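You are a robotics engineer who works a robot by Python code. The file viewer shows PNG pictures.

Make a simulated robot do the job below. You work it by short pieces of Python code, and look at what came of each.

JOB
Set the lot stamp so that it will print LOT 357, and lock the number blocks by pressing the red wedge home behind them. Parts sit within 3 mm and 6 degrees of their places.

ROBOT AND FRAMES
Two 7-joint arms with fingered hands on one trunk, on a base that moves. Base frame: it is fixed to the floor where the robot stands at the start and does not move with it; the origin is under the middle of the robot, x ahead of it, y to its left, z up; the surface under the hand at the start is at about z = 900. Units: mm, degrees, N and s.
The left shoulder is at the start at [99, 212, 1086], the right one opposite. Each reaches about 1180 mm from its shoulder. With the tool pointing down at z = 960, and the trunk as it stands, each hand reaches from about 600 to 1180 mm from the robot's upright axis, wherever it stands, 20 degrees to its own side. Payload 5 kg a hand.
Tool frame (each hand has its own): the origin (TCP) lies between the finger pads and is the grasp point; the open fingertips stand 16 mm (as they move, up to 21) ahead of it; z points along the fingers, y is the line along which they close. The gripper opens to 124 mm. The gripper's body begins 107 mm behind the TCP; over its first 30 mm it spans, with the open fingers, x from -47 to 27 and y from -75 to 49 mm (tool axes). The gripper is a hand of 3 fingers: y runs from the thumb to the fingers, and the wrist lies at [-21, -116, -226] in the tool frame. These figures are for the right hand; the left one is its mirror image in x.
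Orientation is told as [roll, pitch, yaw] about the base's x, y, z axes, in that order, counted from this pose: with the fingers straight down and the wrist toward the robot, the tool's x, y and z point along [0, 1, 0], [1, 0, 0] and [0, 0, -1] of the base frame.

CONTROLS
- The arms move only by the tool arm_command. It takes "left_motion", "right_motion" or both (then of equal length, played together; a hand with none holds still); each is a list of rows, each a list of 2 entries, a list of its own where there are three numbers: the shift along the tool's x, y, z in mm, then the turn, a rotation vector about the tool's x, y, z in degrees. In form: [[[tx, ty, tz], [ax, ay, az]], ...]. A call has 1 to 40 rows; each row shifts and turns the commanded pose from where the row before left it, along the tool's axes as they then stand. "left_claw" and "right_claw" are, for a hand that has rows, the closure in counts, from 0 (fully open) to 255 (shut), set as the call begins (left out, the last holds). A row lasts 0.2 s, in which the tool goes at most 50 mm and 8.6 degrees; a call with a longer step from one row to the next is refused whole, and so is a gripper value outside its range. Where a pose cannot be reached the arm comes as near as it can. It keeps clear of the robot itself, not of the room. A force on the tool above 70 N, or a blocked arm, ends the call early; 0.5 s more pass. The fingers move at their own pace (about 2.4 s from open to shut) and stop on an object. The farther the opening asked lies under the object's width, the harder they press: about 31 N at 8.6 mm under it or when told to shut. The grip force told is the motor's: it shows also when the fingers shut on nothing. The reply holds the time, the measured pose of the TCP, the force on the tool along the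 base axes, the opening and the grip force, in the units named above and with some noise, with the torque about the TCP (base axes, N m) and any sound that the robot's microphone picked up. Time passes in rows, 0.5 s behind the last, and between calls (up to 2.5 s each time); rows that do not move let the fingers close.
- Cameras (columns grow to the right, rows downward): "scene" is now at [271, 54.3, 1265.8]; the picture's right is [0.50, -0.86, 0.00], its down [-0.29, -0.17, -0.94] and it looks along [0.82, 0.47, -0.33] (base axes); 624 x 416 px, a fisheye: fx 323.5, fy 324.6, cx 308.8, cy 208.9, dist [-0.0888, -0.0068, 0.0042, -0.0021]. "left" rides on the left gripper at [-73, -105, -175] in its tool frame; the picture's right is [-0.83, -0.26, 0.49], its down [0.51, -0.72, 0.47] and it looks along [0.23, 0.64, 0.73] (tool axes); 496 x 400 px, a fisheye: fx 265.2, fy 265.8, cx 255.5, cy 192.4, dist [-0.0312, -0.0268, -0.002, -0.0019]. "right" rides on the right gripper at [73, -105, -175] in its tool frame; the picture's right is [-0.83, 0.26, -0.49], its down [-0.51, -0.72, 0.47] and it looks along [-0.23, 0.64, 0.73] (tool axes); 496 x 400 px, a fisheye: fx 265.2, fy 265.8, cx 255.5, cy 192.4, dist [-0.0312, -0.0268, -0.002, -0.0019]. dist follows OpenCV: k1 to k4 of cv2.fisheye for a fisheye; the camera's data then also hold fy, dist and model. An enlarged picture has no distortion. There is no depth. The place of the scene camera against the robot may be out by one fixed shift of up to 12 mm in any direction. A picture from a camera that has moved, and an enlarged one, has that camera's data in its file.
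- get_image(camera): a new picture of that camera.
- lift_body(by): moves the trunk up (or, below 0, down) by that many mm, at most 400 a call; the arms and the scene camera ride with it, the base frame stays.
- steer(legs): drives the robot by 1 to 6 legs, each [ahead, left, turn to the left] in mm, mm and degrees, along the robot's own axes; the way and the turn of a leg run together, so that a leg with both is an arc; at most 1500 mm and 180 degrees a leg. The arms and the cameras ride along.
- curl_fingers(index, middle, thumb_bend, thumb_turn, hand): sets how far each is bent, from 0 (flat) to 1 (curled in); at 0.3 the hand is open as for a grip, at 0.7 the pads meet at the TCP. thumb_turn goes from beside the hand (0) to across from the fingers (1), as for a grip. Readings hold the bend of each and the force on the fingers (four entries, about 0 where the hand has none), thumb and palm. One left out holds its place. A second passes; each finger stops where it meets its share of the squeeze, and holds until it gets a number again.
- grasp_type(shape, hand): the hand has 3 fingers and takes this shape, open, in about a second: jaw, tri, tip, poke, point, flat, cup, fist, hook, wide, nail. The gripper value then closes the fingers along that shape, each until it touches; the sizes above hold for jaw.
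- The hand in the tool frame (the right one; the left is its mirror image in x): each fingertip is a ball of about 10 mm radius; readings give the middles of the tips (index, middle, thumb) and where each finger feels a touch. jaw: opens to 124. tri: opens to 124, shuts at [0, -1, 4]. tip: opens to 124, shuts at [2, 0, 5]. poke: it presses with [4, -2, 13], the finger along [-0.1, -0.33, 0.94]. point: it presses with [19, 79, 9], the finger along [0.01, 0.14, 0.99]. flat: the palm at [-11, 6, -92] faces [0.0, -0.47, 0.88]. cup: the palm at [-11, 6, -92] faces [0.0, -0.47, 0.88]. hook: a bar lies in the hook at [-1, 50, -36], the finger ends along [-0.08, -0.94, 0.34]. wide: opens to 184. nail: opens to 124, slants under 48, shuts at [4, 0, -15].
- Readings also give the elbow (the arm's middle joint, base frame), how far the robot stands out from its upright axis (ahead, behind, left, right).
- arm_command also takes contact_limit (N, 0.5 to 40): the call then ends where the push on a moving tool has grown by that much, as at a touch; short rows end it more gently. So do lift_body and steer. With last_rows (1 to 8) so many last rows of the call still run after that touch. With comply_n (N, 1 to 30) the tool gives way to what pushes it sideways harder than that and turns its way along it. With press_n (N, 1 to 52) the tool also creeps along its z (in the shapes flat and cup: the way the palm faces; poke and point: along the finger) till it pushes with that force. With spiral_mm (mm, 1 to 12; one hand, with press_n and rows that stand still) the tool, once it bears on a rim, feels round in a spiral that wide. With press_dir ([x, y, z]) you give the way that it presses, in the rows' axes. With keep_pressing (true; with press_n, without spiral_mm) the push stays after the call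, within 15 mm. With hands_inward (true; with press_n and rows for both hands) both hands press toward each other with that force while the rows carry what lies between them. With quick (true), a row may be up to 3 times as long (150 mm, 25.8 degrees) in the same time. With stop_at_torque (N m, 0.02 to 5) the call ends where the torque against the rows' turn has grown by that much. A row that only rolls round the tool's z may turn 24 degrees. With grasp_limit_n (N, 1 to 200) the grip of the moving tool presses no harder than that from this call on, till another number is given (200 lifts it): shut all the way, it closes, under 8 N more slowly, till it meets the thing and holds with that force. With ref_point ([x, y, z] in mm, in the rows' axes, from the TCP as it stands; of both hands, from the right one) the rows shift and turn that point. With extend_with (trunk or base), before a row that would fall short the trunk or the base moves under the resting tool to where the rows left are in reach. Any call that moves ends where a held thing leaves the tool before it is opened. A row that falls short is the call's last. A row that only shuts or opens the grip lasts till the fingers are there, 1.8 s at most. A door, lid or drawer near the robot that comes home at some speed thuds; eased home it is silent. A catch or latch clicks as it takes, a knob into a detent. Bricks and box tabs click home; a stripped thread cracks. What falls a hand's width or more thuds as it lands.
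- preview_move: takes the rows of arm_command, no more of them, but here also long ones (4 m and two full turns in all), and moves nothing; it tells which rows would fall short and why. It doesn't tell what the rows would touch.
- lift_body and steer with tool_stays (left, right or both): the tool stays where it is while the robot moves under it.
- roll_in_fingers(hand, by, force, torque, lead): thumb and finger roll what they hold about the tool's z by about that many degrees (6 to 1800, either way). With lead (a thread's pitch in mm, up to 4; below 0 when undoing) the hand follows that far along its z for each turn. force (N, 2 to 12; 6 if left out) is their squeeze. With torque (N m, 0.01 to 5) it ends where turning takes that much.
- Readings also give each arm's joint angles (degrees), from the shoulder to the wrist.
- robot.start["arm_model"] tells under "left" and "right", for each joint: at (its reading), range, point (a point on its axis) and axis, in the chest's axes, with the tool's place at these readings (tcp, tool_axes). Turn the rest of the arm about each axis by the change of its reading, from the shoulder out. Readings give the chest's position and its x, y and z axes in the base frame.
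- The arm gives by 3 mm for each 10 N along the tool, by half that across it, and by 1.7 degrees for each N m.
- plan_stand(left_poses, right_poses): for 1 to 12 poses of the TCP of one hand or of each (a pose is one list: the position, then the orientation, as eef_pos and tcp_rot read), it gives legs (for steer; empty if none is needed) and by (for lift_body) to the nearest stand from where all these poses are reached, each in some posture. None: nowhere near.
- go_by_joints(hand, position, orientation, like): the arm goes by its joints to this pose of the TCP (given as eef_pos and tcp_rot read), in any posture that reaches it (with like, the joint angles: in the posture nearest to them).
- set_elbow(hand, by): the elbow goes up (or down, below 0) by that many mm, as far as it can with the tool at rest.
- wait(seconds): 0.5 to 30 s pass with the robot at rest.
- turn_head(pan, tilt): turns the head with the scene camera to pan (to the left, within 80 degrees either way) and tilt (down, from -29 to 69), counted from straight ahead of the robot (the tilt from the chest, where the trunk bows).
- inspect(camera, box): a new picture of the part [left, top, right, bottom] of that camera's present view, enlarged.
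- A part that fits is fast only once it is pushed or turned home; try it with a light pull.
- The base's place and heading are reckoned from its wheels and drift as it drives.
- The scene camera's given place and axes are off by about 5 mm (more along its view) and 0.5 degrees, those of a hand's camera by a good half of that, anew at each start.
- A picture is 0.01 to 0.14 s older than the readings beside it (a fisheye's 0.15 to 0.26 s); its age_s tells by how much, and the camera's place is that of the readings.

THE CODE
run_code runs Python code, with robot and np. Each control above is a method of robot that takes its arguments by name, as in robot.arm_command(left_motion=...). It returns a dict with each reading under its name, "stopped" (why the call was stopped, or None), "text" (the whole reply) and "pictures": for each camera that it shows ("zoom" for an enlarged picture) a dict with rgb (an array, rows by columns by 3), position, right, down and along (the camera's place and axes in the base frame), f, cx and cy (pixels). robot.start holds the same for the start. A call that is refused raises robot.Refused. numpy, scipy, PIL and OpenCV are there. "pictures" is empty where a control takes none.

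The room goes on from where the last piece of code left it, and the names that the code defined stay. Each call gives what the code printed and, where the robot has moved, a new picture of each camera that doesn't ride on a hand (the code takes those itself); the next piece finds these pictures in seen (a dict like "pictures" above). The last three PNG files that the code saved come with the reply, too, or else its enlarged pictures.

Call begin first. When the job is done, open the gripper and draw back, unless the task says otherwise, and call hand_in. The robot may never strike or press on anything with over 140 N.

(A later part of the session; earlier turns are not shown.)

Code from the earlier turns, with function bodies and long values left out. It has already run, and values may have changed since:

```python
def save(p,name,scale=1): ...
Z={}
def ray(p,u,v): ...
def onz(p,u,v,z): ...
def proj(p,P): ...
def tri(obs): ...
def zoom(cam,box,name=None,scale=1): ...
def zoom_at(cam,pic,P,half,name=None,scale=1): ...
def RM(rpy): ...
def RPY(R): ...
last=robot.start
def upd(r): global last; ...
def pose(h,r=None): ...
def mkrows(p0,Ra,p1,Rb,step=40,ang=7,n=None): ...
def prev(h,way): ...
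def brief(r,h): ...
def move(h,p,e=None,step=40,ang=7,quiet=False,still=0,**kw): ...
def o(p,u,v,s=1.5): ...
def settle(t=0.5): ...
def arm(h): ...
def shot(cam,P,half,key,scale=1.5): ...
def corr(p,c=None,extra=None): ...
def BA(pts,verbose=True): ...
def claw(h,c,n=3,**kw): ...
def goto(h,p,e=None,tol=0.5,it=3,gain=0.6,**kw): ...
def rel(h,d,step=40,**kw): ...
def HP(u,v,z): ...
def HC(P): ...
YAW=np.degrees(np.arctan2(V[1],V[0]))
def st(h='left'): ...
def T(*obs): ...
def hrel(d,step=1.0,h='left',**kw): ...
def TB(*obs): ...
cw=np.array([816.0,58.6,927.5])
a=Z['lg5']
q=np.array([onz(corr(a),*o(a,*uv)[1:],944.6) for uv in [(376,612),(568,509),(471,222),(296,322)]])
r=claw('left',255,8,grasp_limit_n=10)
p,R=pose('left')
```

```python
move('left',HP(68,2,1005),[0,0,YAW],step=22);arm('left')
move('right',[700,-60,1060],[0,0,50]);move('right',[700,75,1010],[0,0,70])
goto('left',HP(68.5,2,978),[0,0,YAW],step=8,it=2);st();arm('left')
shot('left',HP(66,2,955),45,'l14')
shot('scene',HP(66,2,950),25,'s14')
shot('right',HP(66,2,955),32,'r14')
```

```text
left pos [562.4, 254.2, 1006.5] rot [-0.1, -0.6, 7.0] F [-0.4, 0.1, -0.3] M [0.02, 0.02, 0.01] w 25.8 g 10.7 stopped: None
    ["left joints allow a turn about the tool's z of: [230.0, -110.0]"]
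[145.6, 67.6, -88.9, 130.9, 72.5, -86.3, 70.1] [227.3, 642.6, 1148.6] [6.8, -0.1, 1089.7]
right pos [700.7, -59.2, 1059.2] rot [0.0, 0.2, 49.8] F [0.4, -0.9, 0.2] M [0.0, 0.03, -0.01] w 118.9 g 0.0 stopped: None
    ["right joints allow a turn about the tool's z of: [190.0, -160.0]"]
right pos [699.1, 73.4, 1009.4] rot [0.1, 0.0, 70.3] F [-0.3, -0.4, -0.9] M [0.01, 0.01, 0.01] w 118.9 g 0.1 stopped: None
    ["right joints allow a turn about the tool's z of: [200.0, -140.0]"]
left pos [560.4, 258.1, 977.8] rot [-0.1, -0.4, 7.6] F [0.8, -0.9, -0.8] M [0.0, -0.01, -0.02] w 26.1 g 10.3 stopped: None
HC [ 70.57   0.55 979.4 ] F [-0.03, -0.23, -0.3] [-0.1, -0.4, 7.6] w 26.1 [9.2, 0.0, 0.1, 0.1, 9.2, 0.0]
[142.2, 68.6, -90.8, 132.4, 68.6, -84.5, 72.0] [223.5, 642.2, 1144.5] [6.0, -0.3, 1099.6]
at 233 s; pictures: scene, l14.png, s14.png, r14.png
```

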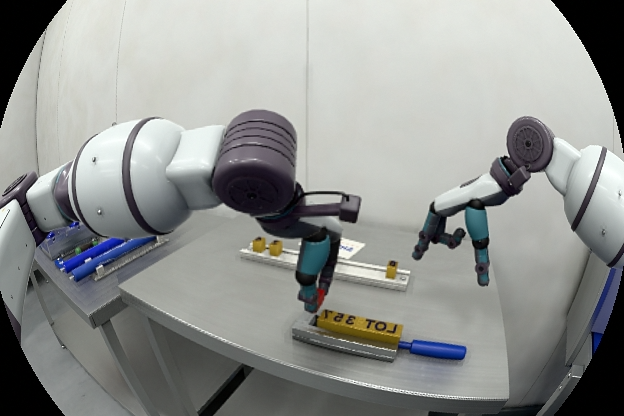

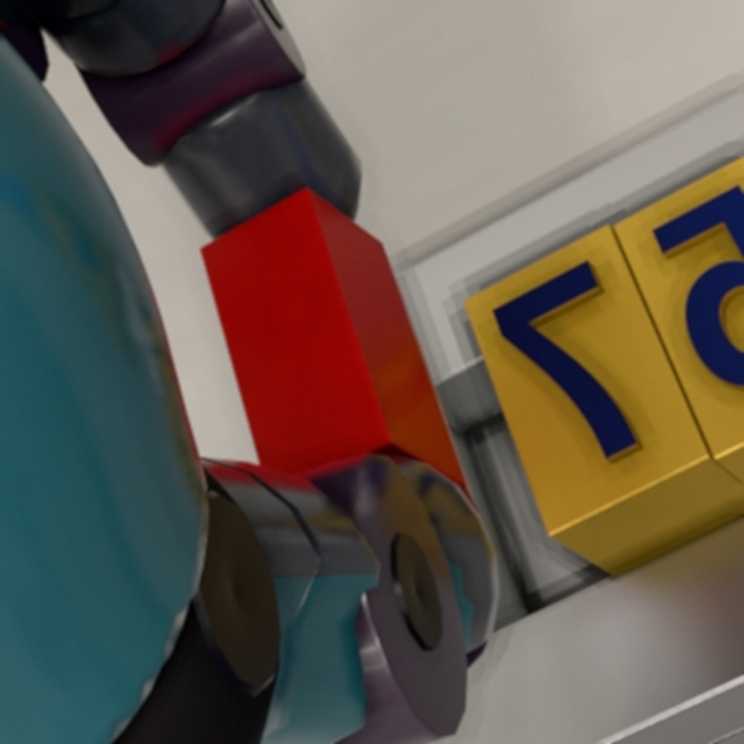

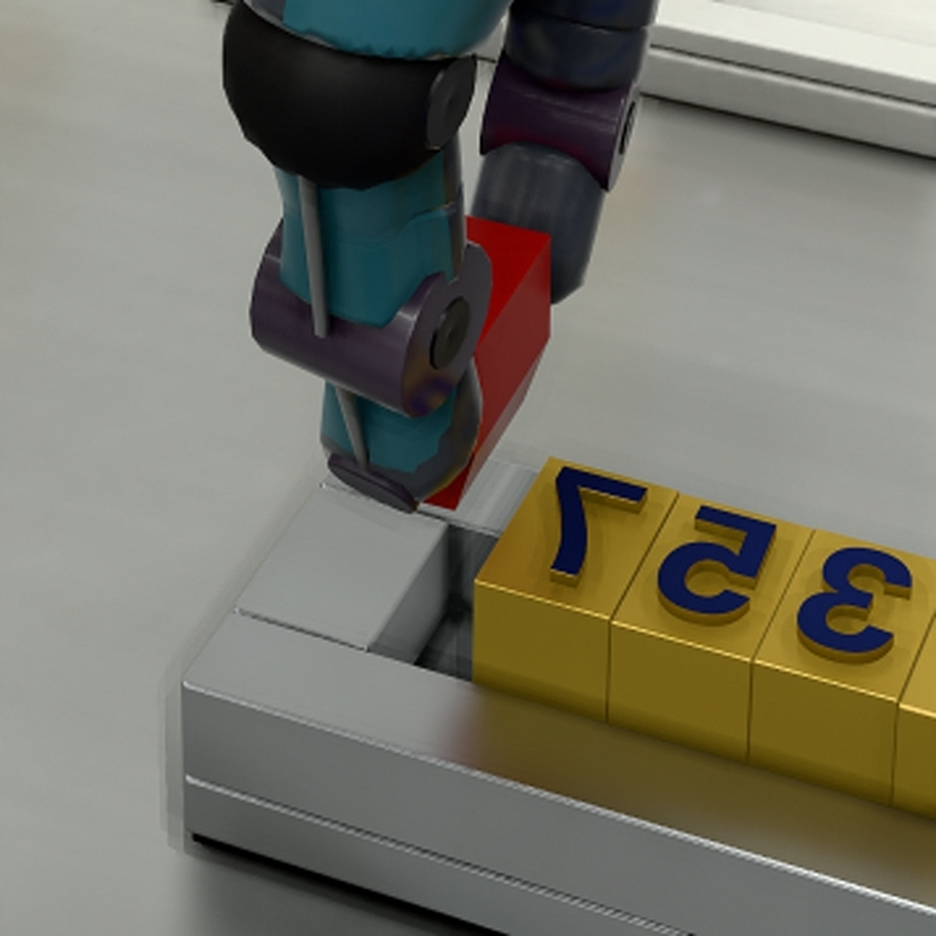

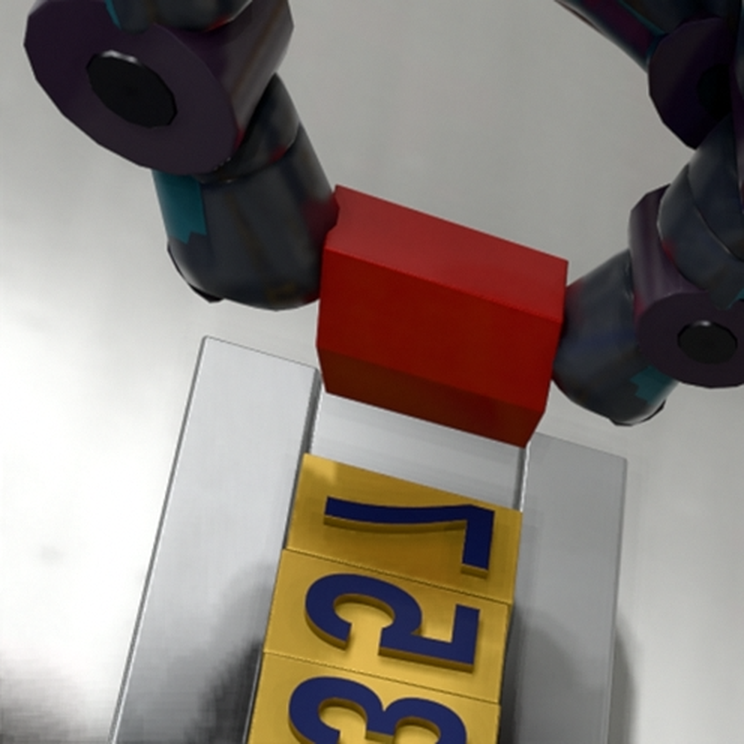

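```python
a=Z['l14'];s=Z['s14'];b=Z['r14']
print('tFR',T(o(a,306,186),o(s,550,233),o(b,562,325)))
print('tNR',T(o(a,389,443),o(b,324,248)))
print('tFL',T(o(a,201,249),o(b,568,261)))
print('kFR',T(o(a,381,243),o(s,549,337),o(b,544,412)))
print('bNR',T(o(s,456,509),o(b,327,391)))
print('7FL',T(o(a,465,301),o(s,550,457),o(b,523,513)))
print('7NL',T(o(a,551,536),o(s,475,579),o(b,304,453)))
print('SNL',HC(onz(corr(s),*o(s,367,649)[1:],928.2)),'SFL',HC(onz(corr(s),*o(s,446,523)[1:],928.2)))
print('tNL',HC(onz(corr(b),*o(b,337,185)[1:],979.5)))
print(HC(pose('left')[0]))
```

```text
tFR (array([ 60.86,  16.2 , 982.29]), np.float64(4.3))
tNR (array([ 60.45, -13.67, 982.81]), np.float64(4.6))
tFL (array([ 74.24,  15.86, 982.62]), np.float64(5.0))
kFR (array([ 60.75,  15.94, 965.58]), np.float64(4.6))
bNR (array([ 64.24, -11.75, 954.94]), np.float64(3.4))
7FL (array([ 60.08,  15.72, 945.43]), np.float64(4.8))
7NL (array([ 59.88, -14.13, 945.88]), np.float64(5.2))
SNL [ 76.38 -13.71 928.2 ] SFL [ 76.52  16.21 928.2 ]
tNL [ 79.26 -13.37 979.5 ]
[ 70.57   0.55 979.4 ]
at 233 s; pictures: none, as the robot has not moved
```

```python
st()
r=hrel([0.4,-0.3,-21],1.0,contact_limit=3,still=1);st()
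shot('left',HP(66,2,945),45,'l15')
shot('scene',HP(66,2,940),25,'s15')
shot('right',HP(66,2,945),32,'r15')
```

```text
HC [ 70.57   0.55 979.4 ] F [0.11, 0.1, 0.37] [-0.1, -0.4, 7.6] w 26.1 [9.2, 0.0, 0.0, 0.0, 9.2, 0.1]
-> [ 68.25   1.37 955.4 ] [-0.5, 1.6, 0.0] []
HC [ 68.25   1.37 955.4 ] F [-0.25, 1.2, 0.29] [-0.1, -0.4, 7.6] w 26.1 [9.3, 0.1, 0.0, 0.0, 9.2, 0.0]
at 239 s; pictures: scene, l15.png, s15.png, r15.png
```

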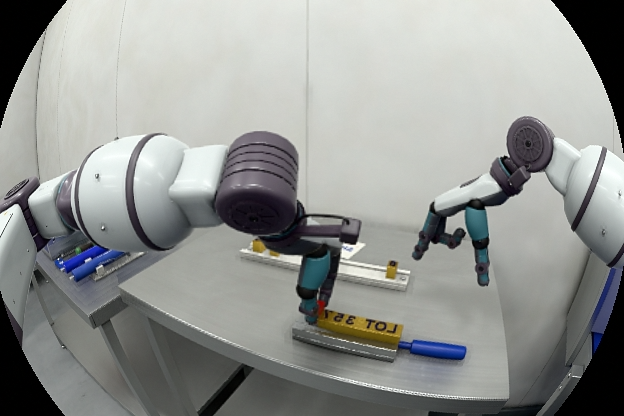

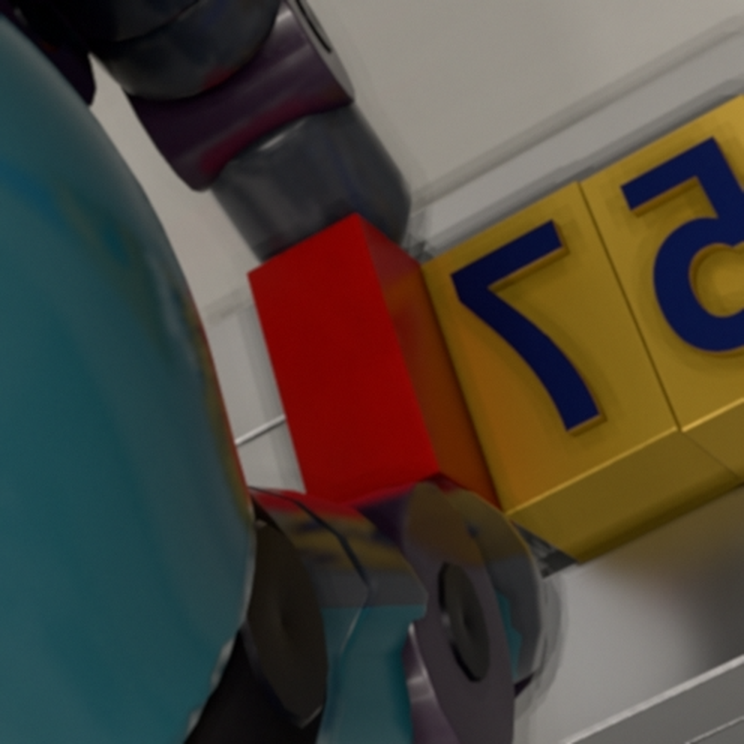

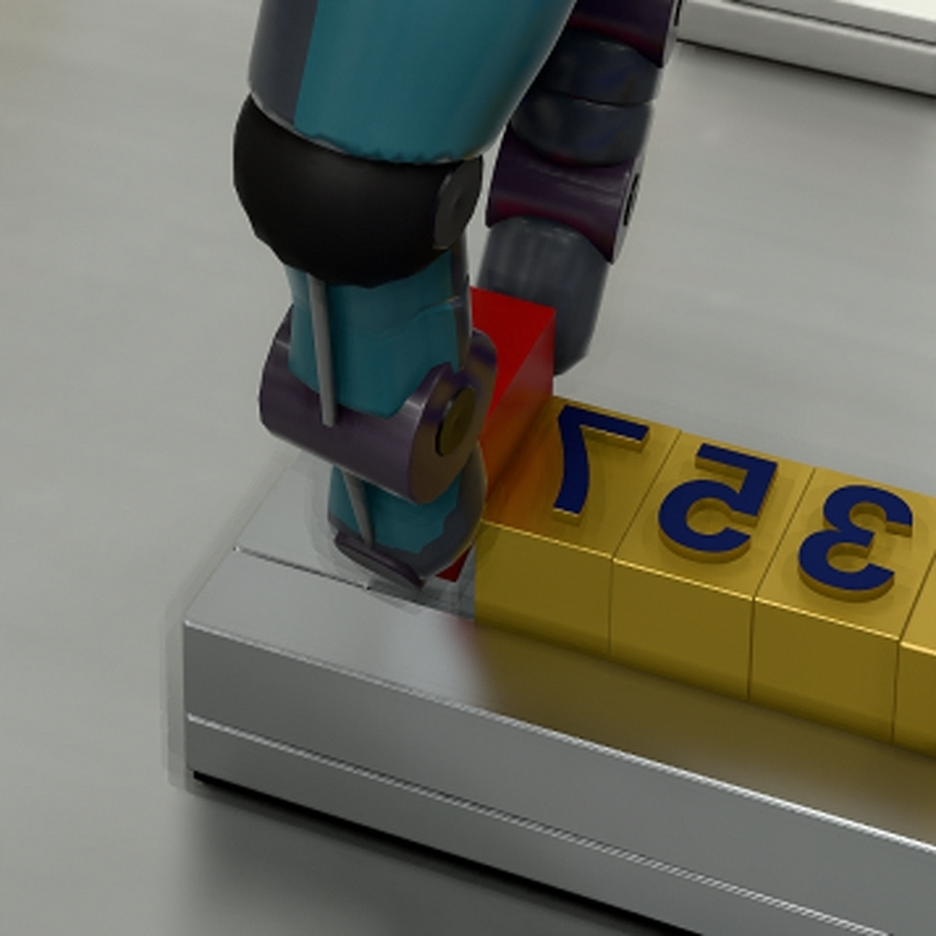

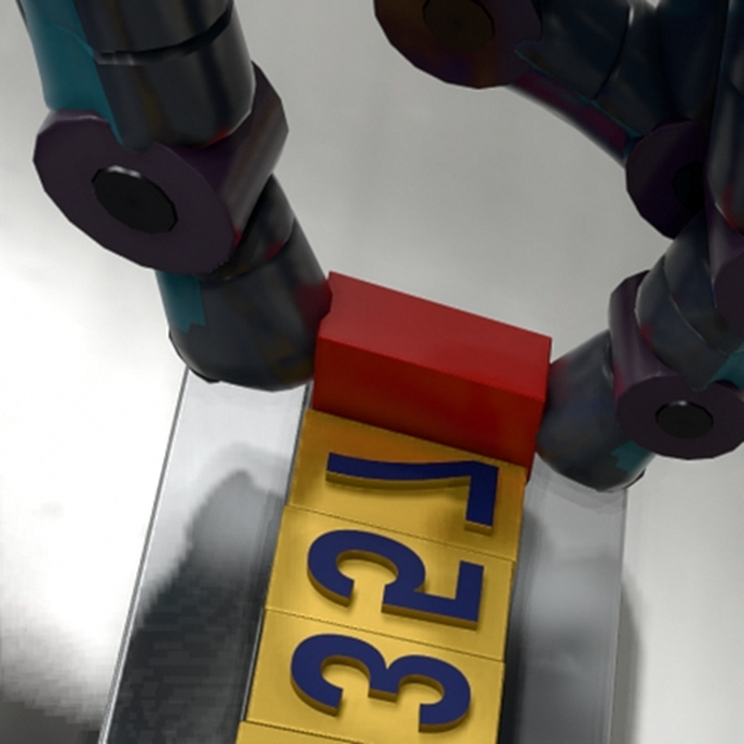

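```python
hrel([0.5,-0.9,0.0],0.5,still=1);st()
hc=HC(pose('left')[0])
r=hrel([68.8-hc[0],0.4-hc[1],945.3-hc[2]],0.6,contact_limit=5,still=1);st()
shot('left',HP(66,2,945),45,'l15')
shot('scene',HP(66,2,940),25,'s15')
shot('right',HP(66,2,945),32,'r15')
```

```text
-> [ 68.77   0.42 954.8 ] [0.1, -0.4, 0.6] []
HC [ 68.95   0.55 954.7 ] F [-0.13, -0.01, -0.31] [-0.2, -0.4, 7.6] w 26.1 [9.3, 0.1, 0.1, 0.0, 9.3, 0.0]
-> [ 69.62   0.83 944.8 ] [-0.5, -0.7, -0.4] []
HC [ 69.72   0.85 944.9 ] F [0.32, 0.08, -0.08] [-0.1, -0.4, 7.6] w 25.1 [9.5, 0.0, 0.0, 0.1, 9.5, 0.1]
at 244 s; pictures: scene, l15.png, s15.png, r15.png
```

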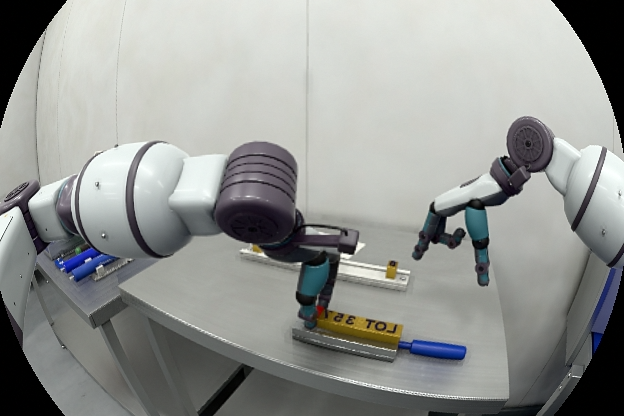

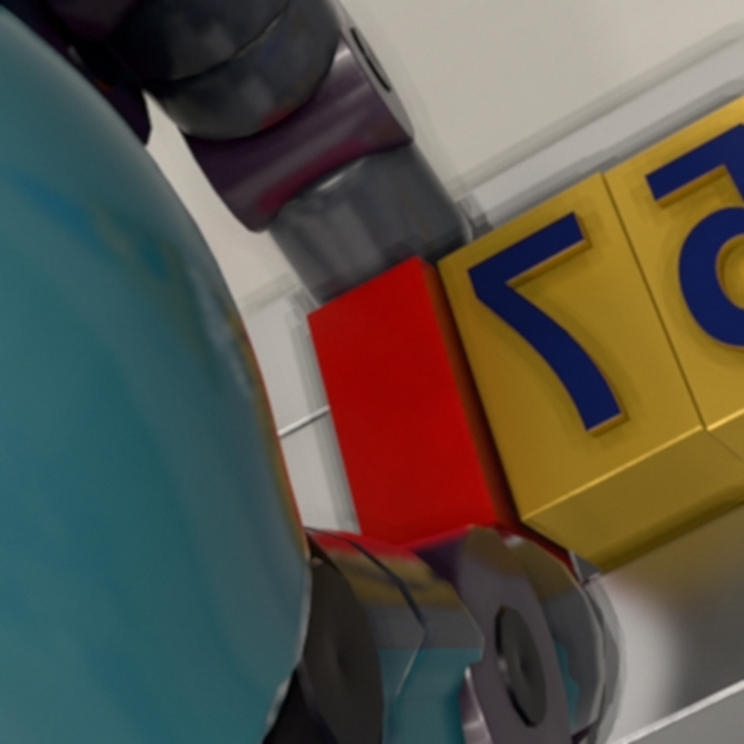

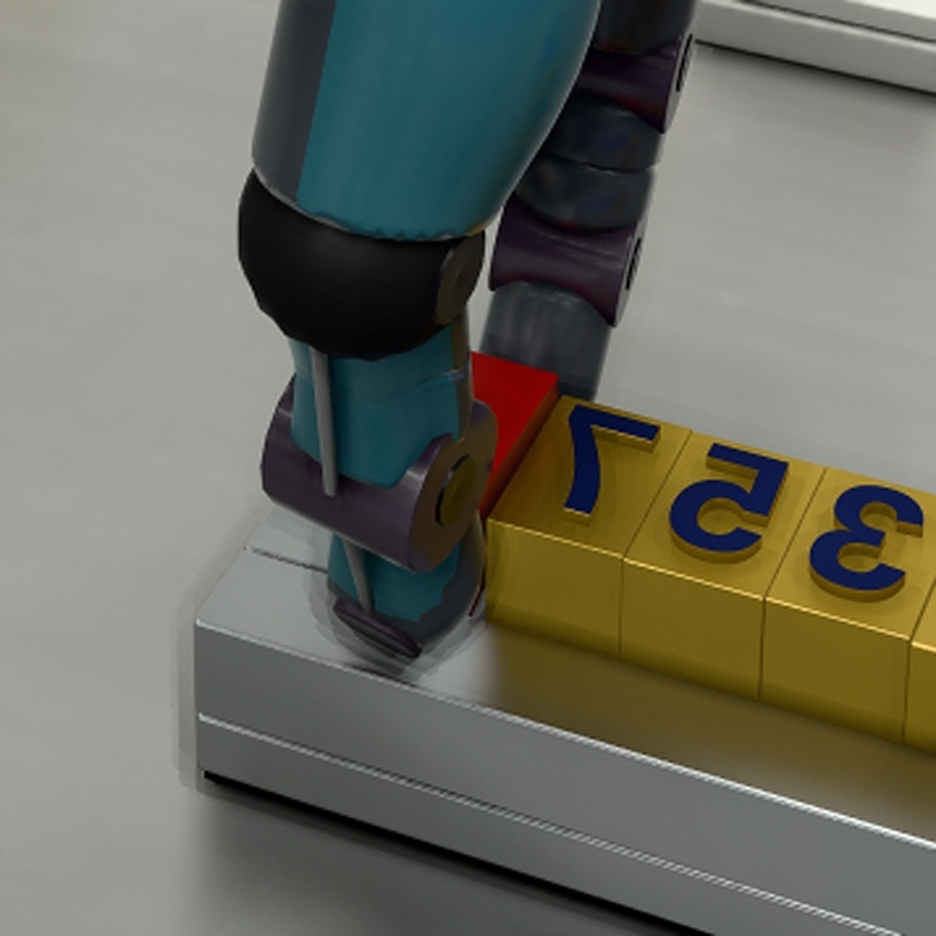

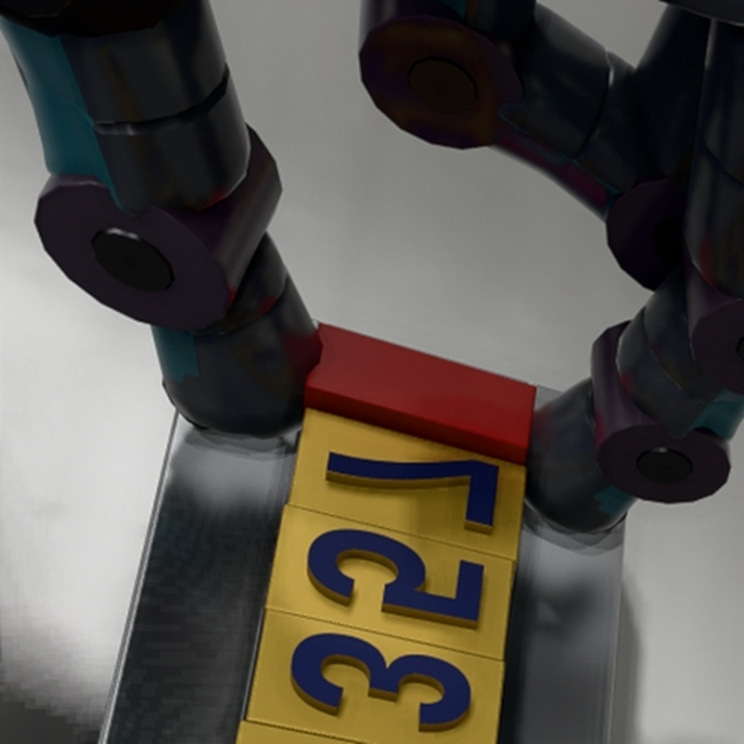

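```python
r=claw('left',190,3);brief(r,'left');r=claw('left',153,3);brief(r,'left')
hrel([0,0,25],5);hrel([0,0,20],10);hrel([30,0,0],15);st()
shot('left',HP(66,2,940),40,'l16')
shot('scene',HP(66,2,940),25,'s16')
shot('right',HP(66,2,945),32,'r16')
```

```text
190 30.9 0.0 [[-1.0, 26.0, 4.8], [13.1, -3.9, -58.1], [-0.1, -26.9, 4.6]] [0.0, 0.0, 0.0, 0.0, 0.0, 0.0] None
left pos [559.3, 257.5, 945.0] rot [-0.1, -0.4, 7.6] F [1.1, -0.3, 0.3] M [-0.01, -0.01, 0.01] w 30.9 g 0.0 stopped: None
    ["left joints allow a turn about the tool's z of: [240.0, -100.0]"]
153 45.9 0.1 [[-0.2, 33.3, 4.5], [12.8, -5.4, -57.7], [0.1, -35.2, 4.6]] [0.1, 0.1, 0.0, 0.2, 0.0, 0.1] None
left pos [559.3, 257.5, 945.0] rot [-0.1, -0.4, 7.6] F [0.2, 0.1, 0.6] M [-0.01, 0.0, -0.01] w 45.9 g 0.1 stopped: None
    ["left joints allow a turn about the tool's z of: [240.0, -100.0]"]
-> [ 69.24   1.49 970.2 ] [0.1, 0.0, 0.2] []
-> [ 70.29   1.12 989.6 ] [0.2, 0.2, -0.5] []
-> [ 97.07  -0.28 989.7 ] [0.1, 0.0, 0.6] []
HC [ 96.58  -0.34 989.4 ] F [0.42, 0.04, 0.54] [-0.1, -0.4, 7.6] w 45.9 [0.0, 0.0, 0.1, 0.1, 0.0, 0.0]
at 251 s; pictures: scene, l16.png, s16.png, r16.png
```

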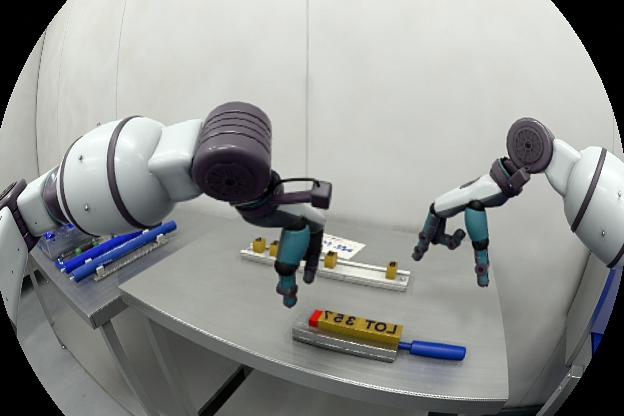

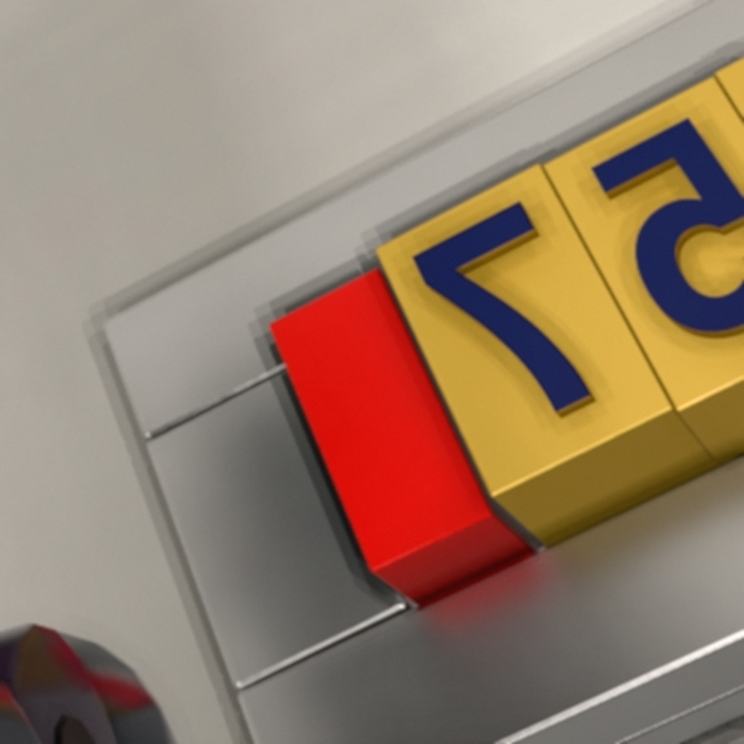

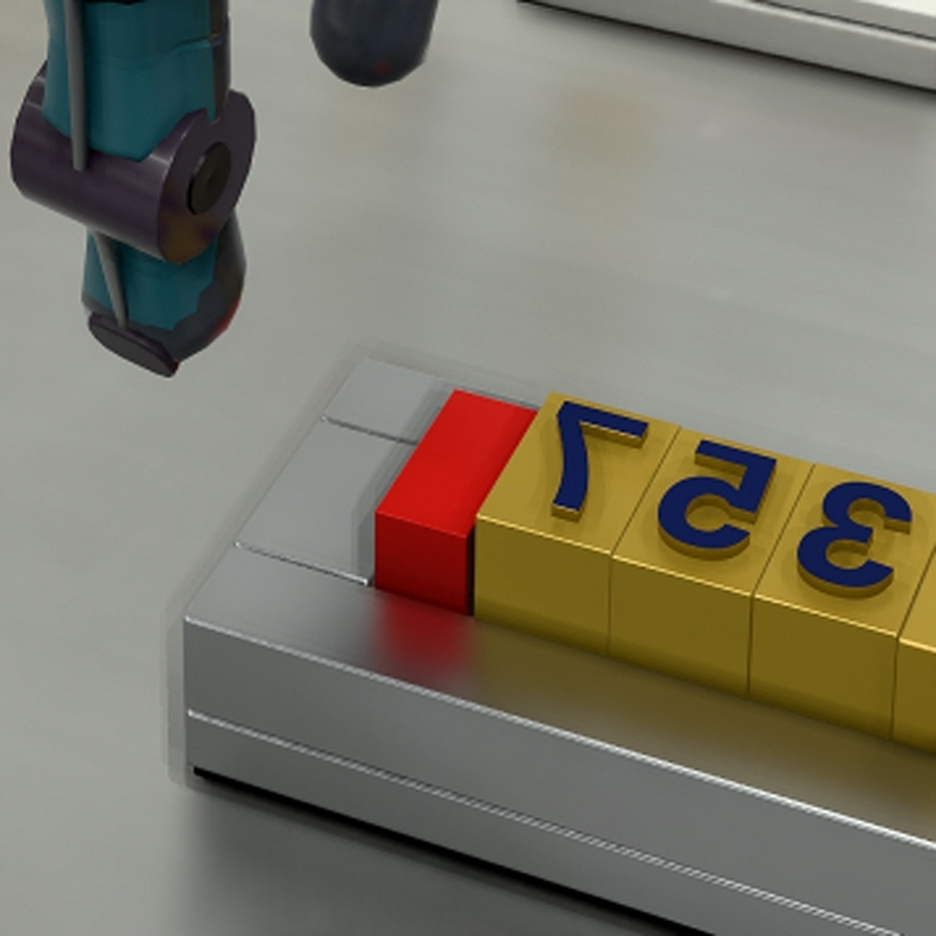

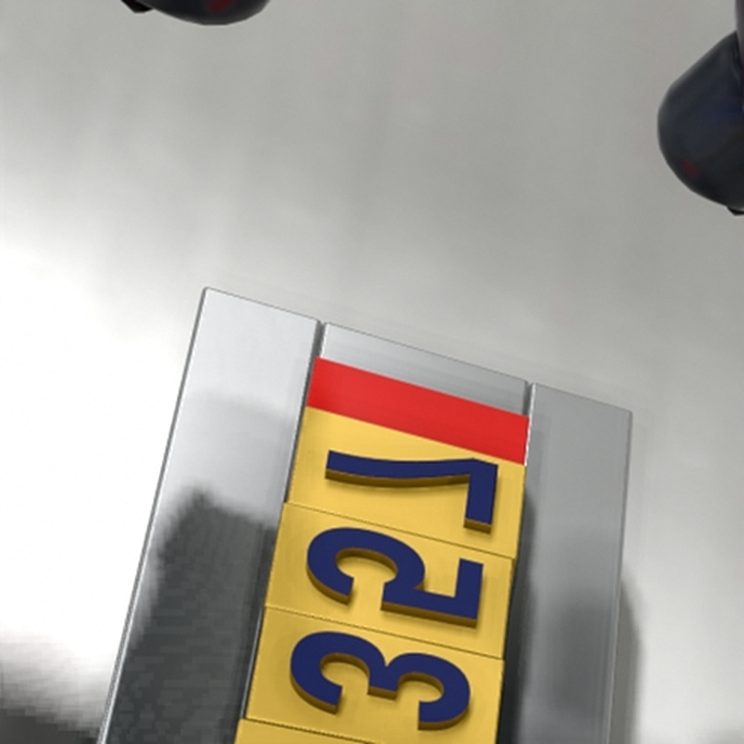

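```python
a=Z['l16'];s=Z['s16'];b=Z['r16']
print('wNL',T(o(a,373,572),o(s,376,512),o(b,318,357)))
print('wFL',T(o(a,271,326),o(s,455,390),o(b,529,417)))
print('wNR',T(o(a,494,511),o(s,466,535)))
print('7FL',T(o(a,376,247),o(s,551,392),o(b,524,466)))
print('7NL',T(o(a,493,495),o(s,476,515),o(b,306,405)))
hrel([0,0,15],8)
r=upd(robot.grasp_type(shape='poke',hand='left'));r=settle(1);print(r['text'])
```

```text
wNL (array([ 75.95, -13.82, 941.33]), np.float64(3.0))
wFL (array([ 75.88,  15.7 , 941.34]), np.float64(2.7))
wNR (array([ 62.06, -13.54, 940.94]), np.float64(1.0))
7FL (array([ 60.82,  15.85, 945.39]), np.float64(2.8))
7NL (array([ 60.79, -13.78, 945.58]), np.float64(2.9))
-> [  97.42    0.17 1004.6 ] [-1.1, -0.4, -0.3] []
time_s: 254.4
left_eef_pos: [555.2, 285.3, 1004.7]
left_tcp_rot: [-0.2, -0.4, 7.6]
left_wrist_force: [-0.2, 0.1, 0.5]
left_mean force: [-0.06, 0.06, 0.0]
left_moment: [-0.01, 0.02, -0.03]
left_width: 0.0
left_grasp_force: 0.0
left_shape: poke
left_bend: [0.74, 0.93, 1.0, 0.84]
left_finger forces: [0.0, 0.0, 0.0, 0.1, 0.0, 0.0]
left_fingertips: [[-5.8, -9.3, -0.1], [13.4, -4.8, -57.0], [-22.6, 5.5, -42.9]]
left_joint angles: [142.3, 71.7, -87.3, 131.4, 71.5, -85.5, 67.1]
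left_elbow: [195.1, 657.4, 1144.1]
right_eef_pos: [697.0, 74.8, 1009.1]
right_tcp_rot: [0.1, 0.0, 70.2]
right_wrist_force: [0.0, 0.2, -0.5]
right_mean force: [-0.03, -0.03, -0.21]
right_moment: [0.0, 0.01, 0.04]
right_width: 118.9
right_grasp_force: 0.2
right_shape: tip
right_bend: [0.32, 0.93, 0.3, 0.97]
right_finger forces: [0.1, 0.0, 0.0, 0.0, 0.0, 0.1]
right_fingertips: [[0.0, 67.2, 3.6], [-12.6, -4.0, -56.6], [-0.5, -72.6, 2.1]]
right_joint angles: [126.7, 27.9, -73.2, 91.4, 95.2, -70.3, -6.4]
right_elbow: [461.3, -403.7, 1107.5]
trunk travel left (down, up): [-275.0, 288.0]
robot x, y, heading: [-80.7, 1.0, 0.1]
stands out: [823.0, 297.0, 734.0, 494.0]
chest position: [5.1, 0.0, 1101.8]
chest axes: [[0.809, 0.0004, -0.5878], [-0.0005, 1.0, 0.0], [0.5878, 0.0003, 0.809]]
head pan, tilt: [30.2, 19.4]
at 254 s; pictures: scene
```

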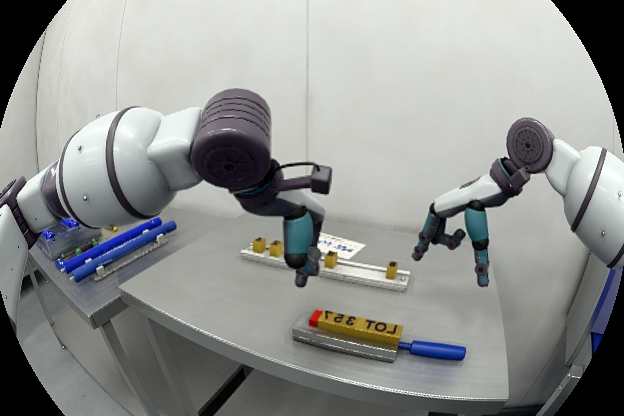

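```python
def tipw(r=None,i=0):
    r=r or last;p,R=pose('left',r);return p+R@np.array(r['left_fingertips'][i],float)
p,R=pose('left');tt=np.array(last['left_fingertips'][0],float)
goto('left',HP(71.3,1.2,963)-RM([0,0,YAW])@tt,[0,0,YAW],step=8,it=1);st();print('tip',HC(tipw()),last['left_fingertips'])
shot('left',HP(66,2,955),45,'l17')
shot('scene',HP(66,2,955),28,'s17')
shot('right',HP(66,2,960),36,'r17')
```

```text
left pos [567.6, 266.4, 963.5] rot [0.0, -0.1, 7.1] F [0.5, 0.3, -0.7] M [-0.03, 0.04, 0.01] w 0.0 g 0.0 stopped: None
HC [ 77.53  10.18 963.5 ] F [-0.06, -0.42, 0.06] [0.0, -0.1, 7.1] w 0.0 [0.0, 0.0, 0.0, 0.0, 0.1, 0.0]
tip [ 72.03   3.08 962.89] [[-5.5, -7.1, 0.6], [13.4, -4.8, -57.0], [-21.3, 2.8, -43.3]]
at 259 s; pictures: scene, l17.png, s17.png, r17.png
```

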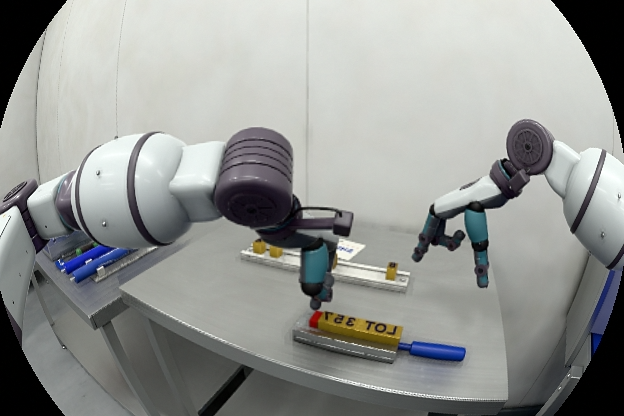

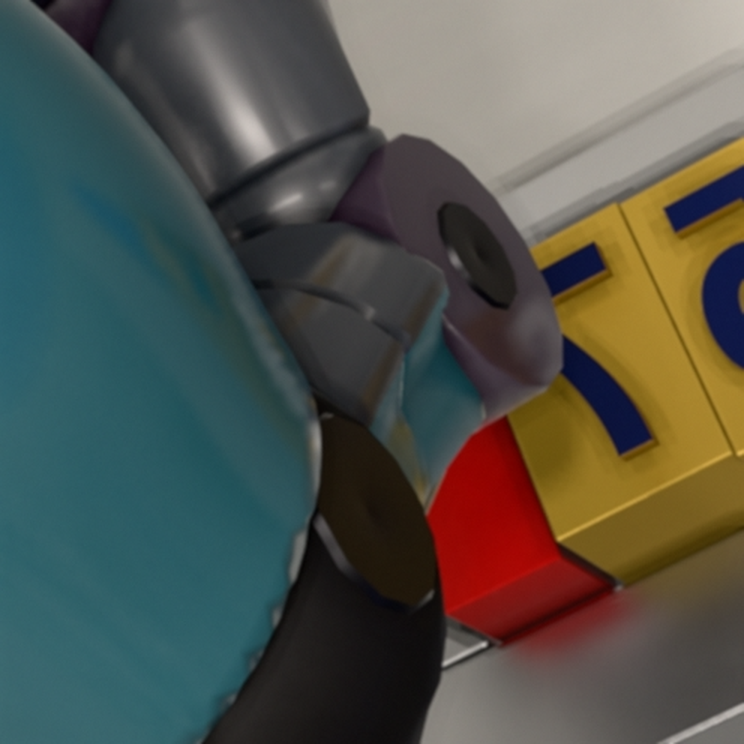

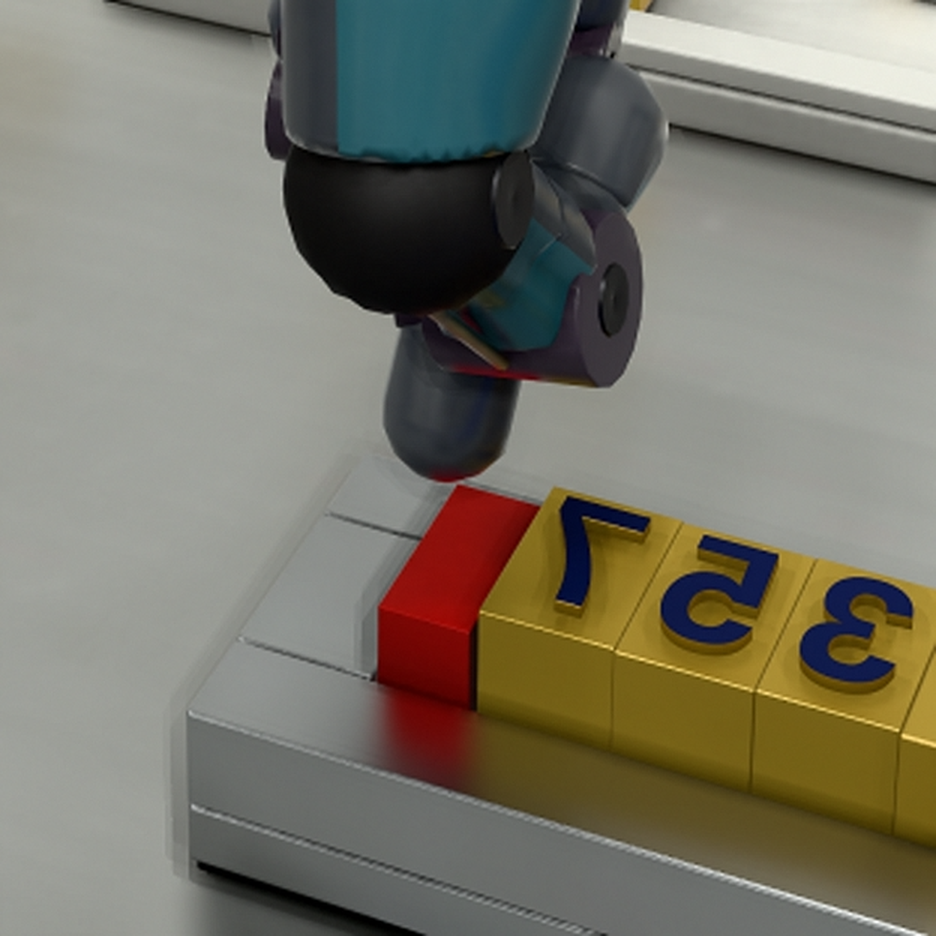

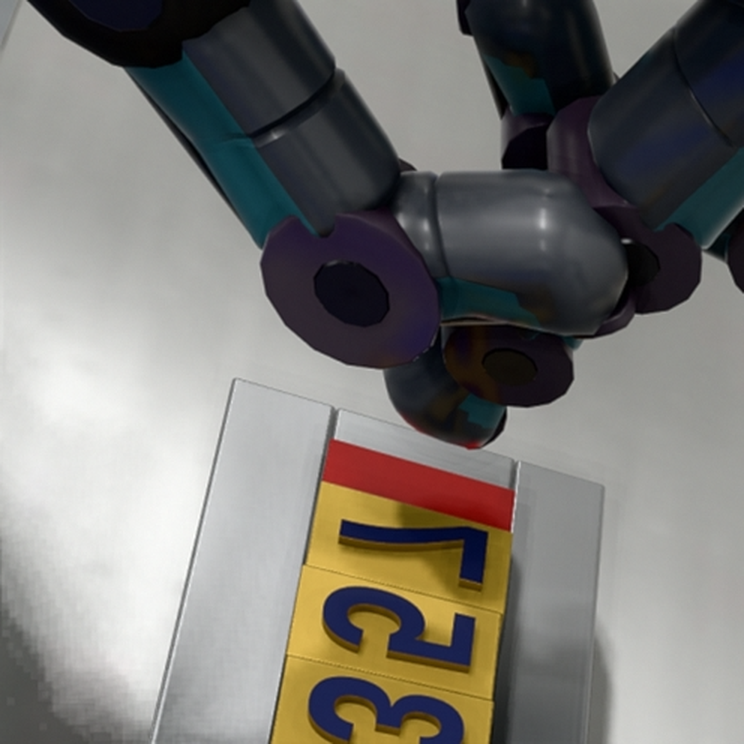

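```python
s=Z['s17'];b=Z['r17']
print('ball',T(o(s,448,418),o(b,446,386)))
print('7NL',T(o(s,479,610),o(b,322,481)),'7FL',T(o(s,554,487),o(b,511,531)))
st();t=HC(tipw());print(t,last['left_fingertips'])
hrel([71.2-t[0],0.5-t[1],-5],1,still=1);st();print(HC(tipw()))
r=hrel([0,0,-9],0.5,contact_limit=2.5);st();print(HC(tipw()),last.get('left_touch'))
shot('scene',HP(66,2,945),25,'s18')
shot('right',HP(66,2,950),32,'r18')
```

```text
ball (array([ 71.8 ,   2.55, 963.11]), np.float64(3.4))
7NL (array([ 60.43, -13.52, 945.49]), np.float64(2.7)) 7FL (array([ 60.39,  15.82, 945.63]), np.float64(3.2))
HC [ 77.53  10.18 963.5 ] F [-0.06, -0.08, 0.21] [0.0, -0.1, 7.1] w 0.0 [0.0, 0.0, 0.0, 0.0, 0.0, 0.1]
[ 72.03   3.08 962.89] [[-5.5, -7.1, 0.6], [13.4, -4.8, -57.0], [-21.3, 2.8, -43.3]]
-> [ 77.24   9.24 958.9 ] [-0.2, 0.4, 0.6] []
HC [ 77.91   7.91 957.6 ] F [0.22, -0.15, 0.14] [0.0, -0.1, 7.1] w 0.0 [0.0, 0.0, 0.0, 0.1, 0.1, 0.0]
[ 71.61  -0.09 957.89]
-> [ 75.6    8.63 956.5 ] [-3.9, -1.5, 8.9] ['heard: snap', "stopped in row 17 (left hand): the force on the tool changed by as much as was asked; the commanded pose now lies on the row's line, as far along as the tool got"]
HC [ 77.35   9.96 950.5 ] F [1.06, 0.32, 1.36] [0.1, -0.3, 7.2] w 0.0 [3.0, 0.0, 0.0, 0.0, 0.1, 0.0]
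[ 74.28  20.6  943.55] [[-3.2, 5.0, 12.4], None, None]
at 266 s; pictures: scene, s18.png, r18.png
```

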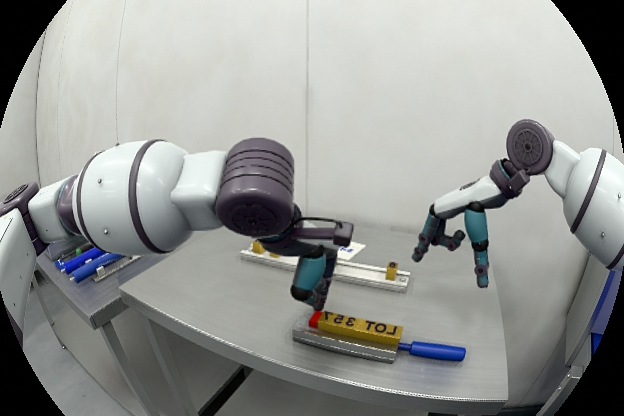

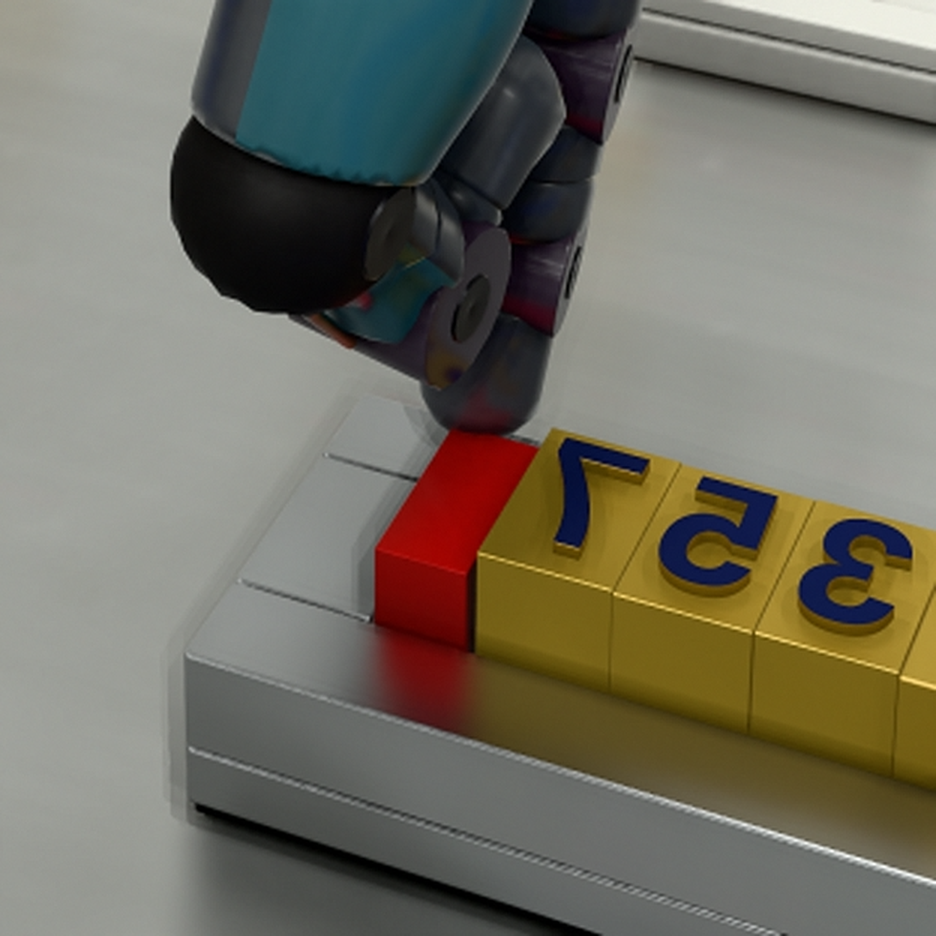

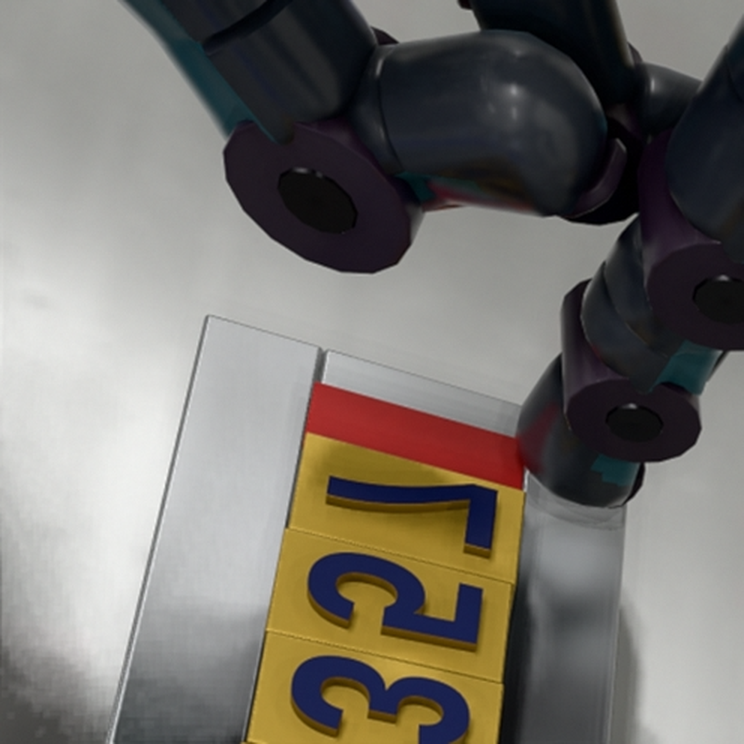

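```python
print(r['text'])
hrel([0,0,20],3);st();print(last['left_fingertips'],last['left_bend'])
settle(2);print(last['left_fingertips'],last['left_bend'],HC(tipw()))
shot('scene',HP(66,2,950),28,'s19')
shot('right',HP(66,2,960),36,'r19')
```

```text
time_s: 265.6
left_eef_pos: [566.3, 264.3, 956.5]
left_tcp_rot: [-0.2, -0.3, 7.0]
left_wrist_force: [-3.9, -1.5, 8.9]
left_moment: [-0.09, 0.01, -0.04]
left_width: 0.0
left_grasp_force: 0.0
left_shape: poke
left_bend: [0.71, 0.93, 1.0, 0.99]
left_finger forces: [9.1, 0.1, 0.0, 0.0, 0.0, 0.0]
left_fingertips: [[-5.3, 2.2, 3.7], [13.4, -4.8, -57.0], [-9.6, -2.3, -49.1]]
left_touch: [[-8.6, 4.8, 14.7], -, -]
left_joint angles: [137.9, 69.6, -90.4, 132.0, 65.5, -82.2, 70.8]
left_elbow: [216.5, 646.5, 1134.6]
right_eef_pos: [696.6, 73.4, 1010.7]
right_tcp_rot: [0.1, 0.0, 70.2]
right_wrist_force: [0.2, 0.4, -0.3]
right_moment: [-0.01, 0.06, 0.02]
right_width: 118.9
right_grasp_force: 0.1
right_shape: tip
right_bend: [0.32, 0.93, 0.3, 0.97]
right_finger forces: [0.0, 0.0, 0.0, 0.0, 0.0, 0.1]
right_fingertips: [[0.0, 67.2, 3.6], [-12.6, -4.0, -56.6], [-0.5, -72.6, 2.1]]
right_joint angles: [126.3, 27.9, -73.2, 91.4, 95.0, -70.3, -6.5]
right_elbow: [461.3, -403.7, 1107.5]
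left joints allow a turn about the tool's z of: [230.0, -110.0]
trunk travel left (down, up): [-281.0, 283.0]
robot x, y, heading: [-80.7, 1.0, 0.1]
stands out: [822.0, 297.0, 725.0, 494.0]
chest position: [5.3, 0.5, 1103.7]
chest axes: [[0.8107, 0.0005, -0.5855], [-0.0005, 1.0, 0.0002], [0.5855, 0.0001, 0.8107]]
head pan, tilt: [30.2, 19.4]
heard: snap
stopped in row 17 (left hand): the force on the tool changed by as much as was asked; the commanded pose now lies on the row's line, as far along as the tool got
-> [ 77.92   9.43 971.9 ] [0.3, 0.5, -0.5] ['heard: pop']
HC [ 78.01   9.54 971.8 ] F [0.14, 0.27, 0.07] [0.0, 0.0, 7.1] w 0.0 [0.1, 0.1, 0.0, 0.0, 0.0, 0.0]
[[-5.2, 0.4, 2.9], [13.4, -4.8, -57.0], [-8.0, -5.2, -49.9]] [0.71, 0.93, 1.0, 1.0]
[[-5.2, 0.4, 2.9], [13.4, -4.8, -57.0], [-8.0, -5.2, -49.9]] [0.71, 0.93, 1.0, 1.0] [ 72.81   9.94 968.9 ]
at 271 s; pictures: scene, s19.png, r19.png
```

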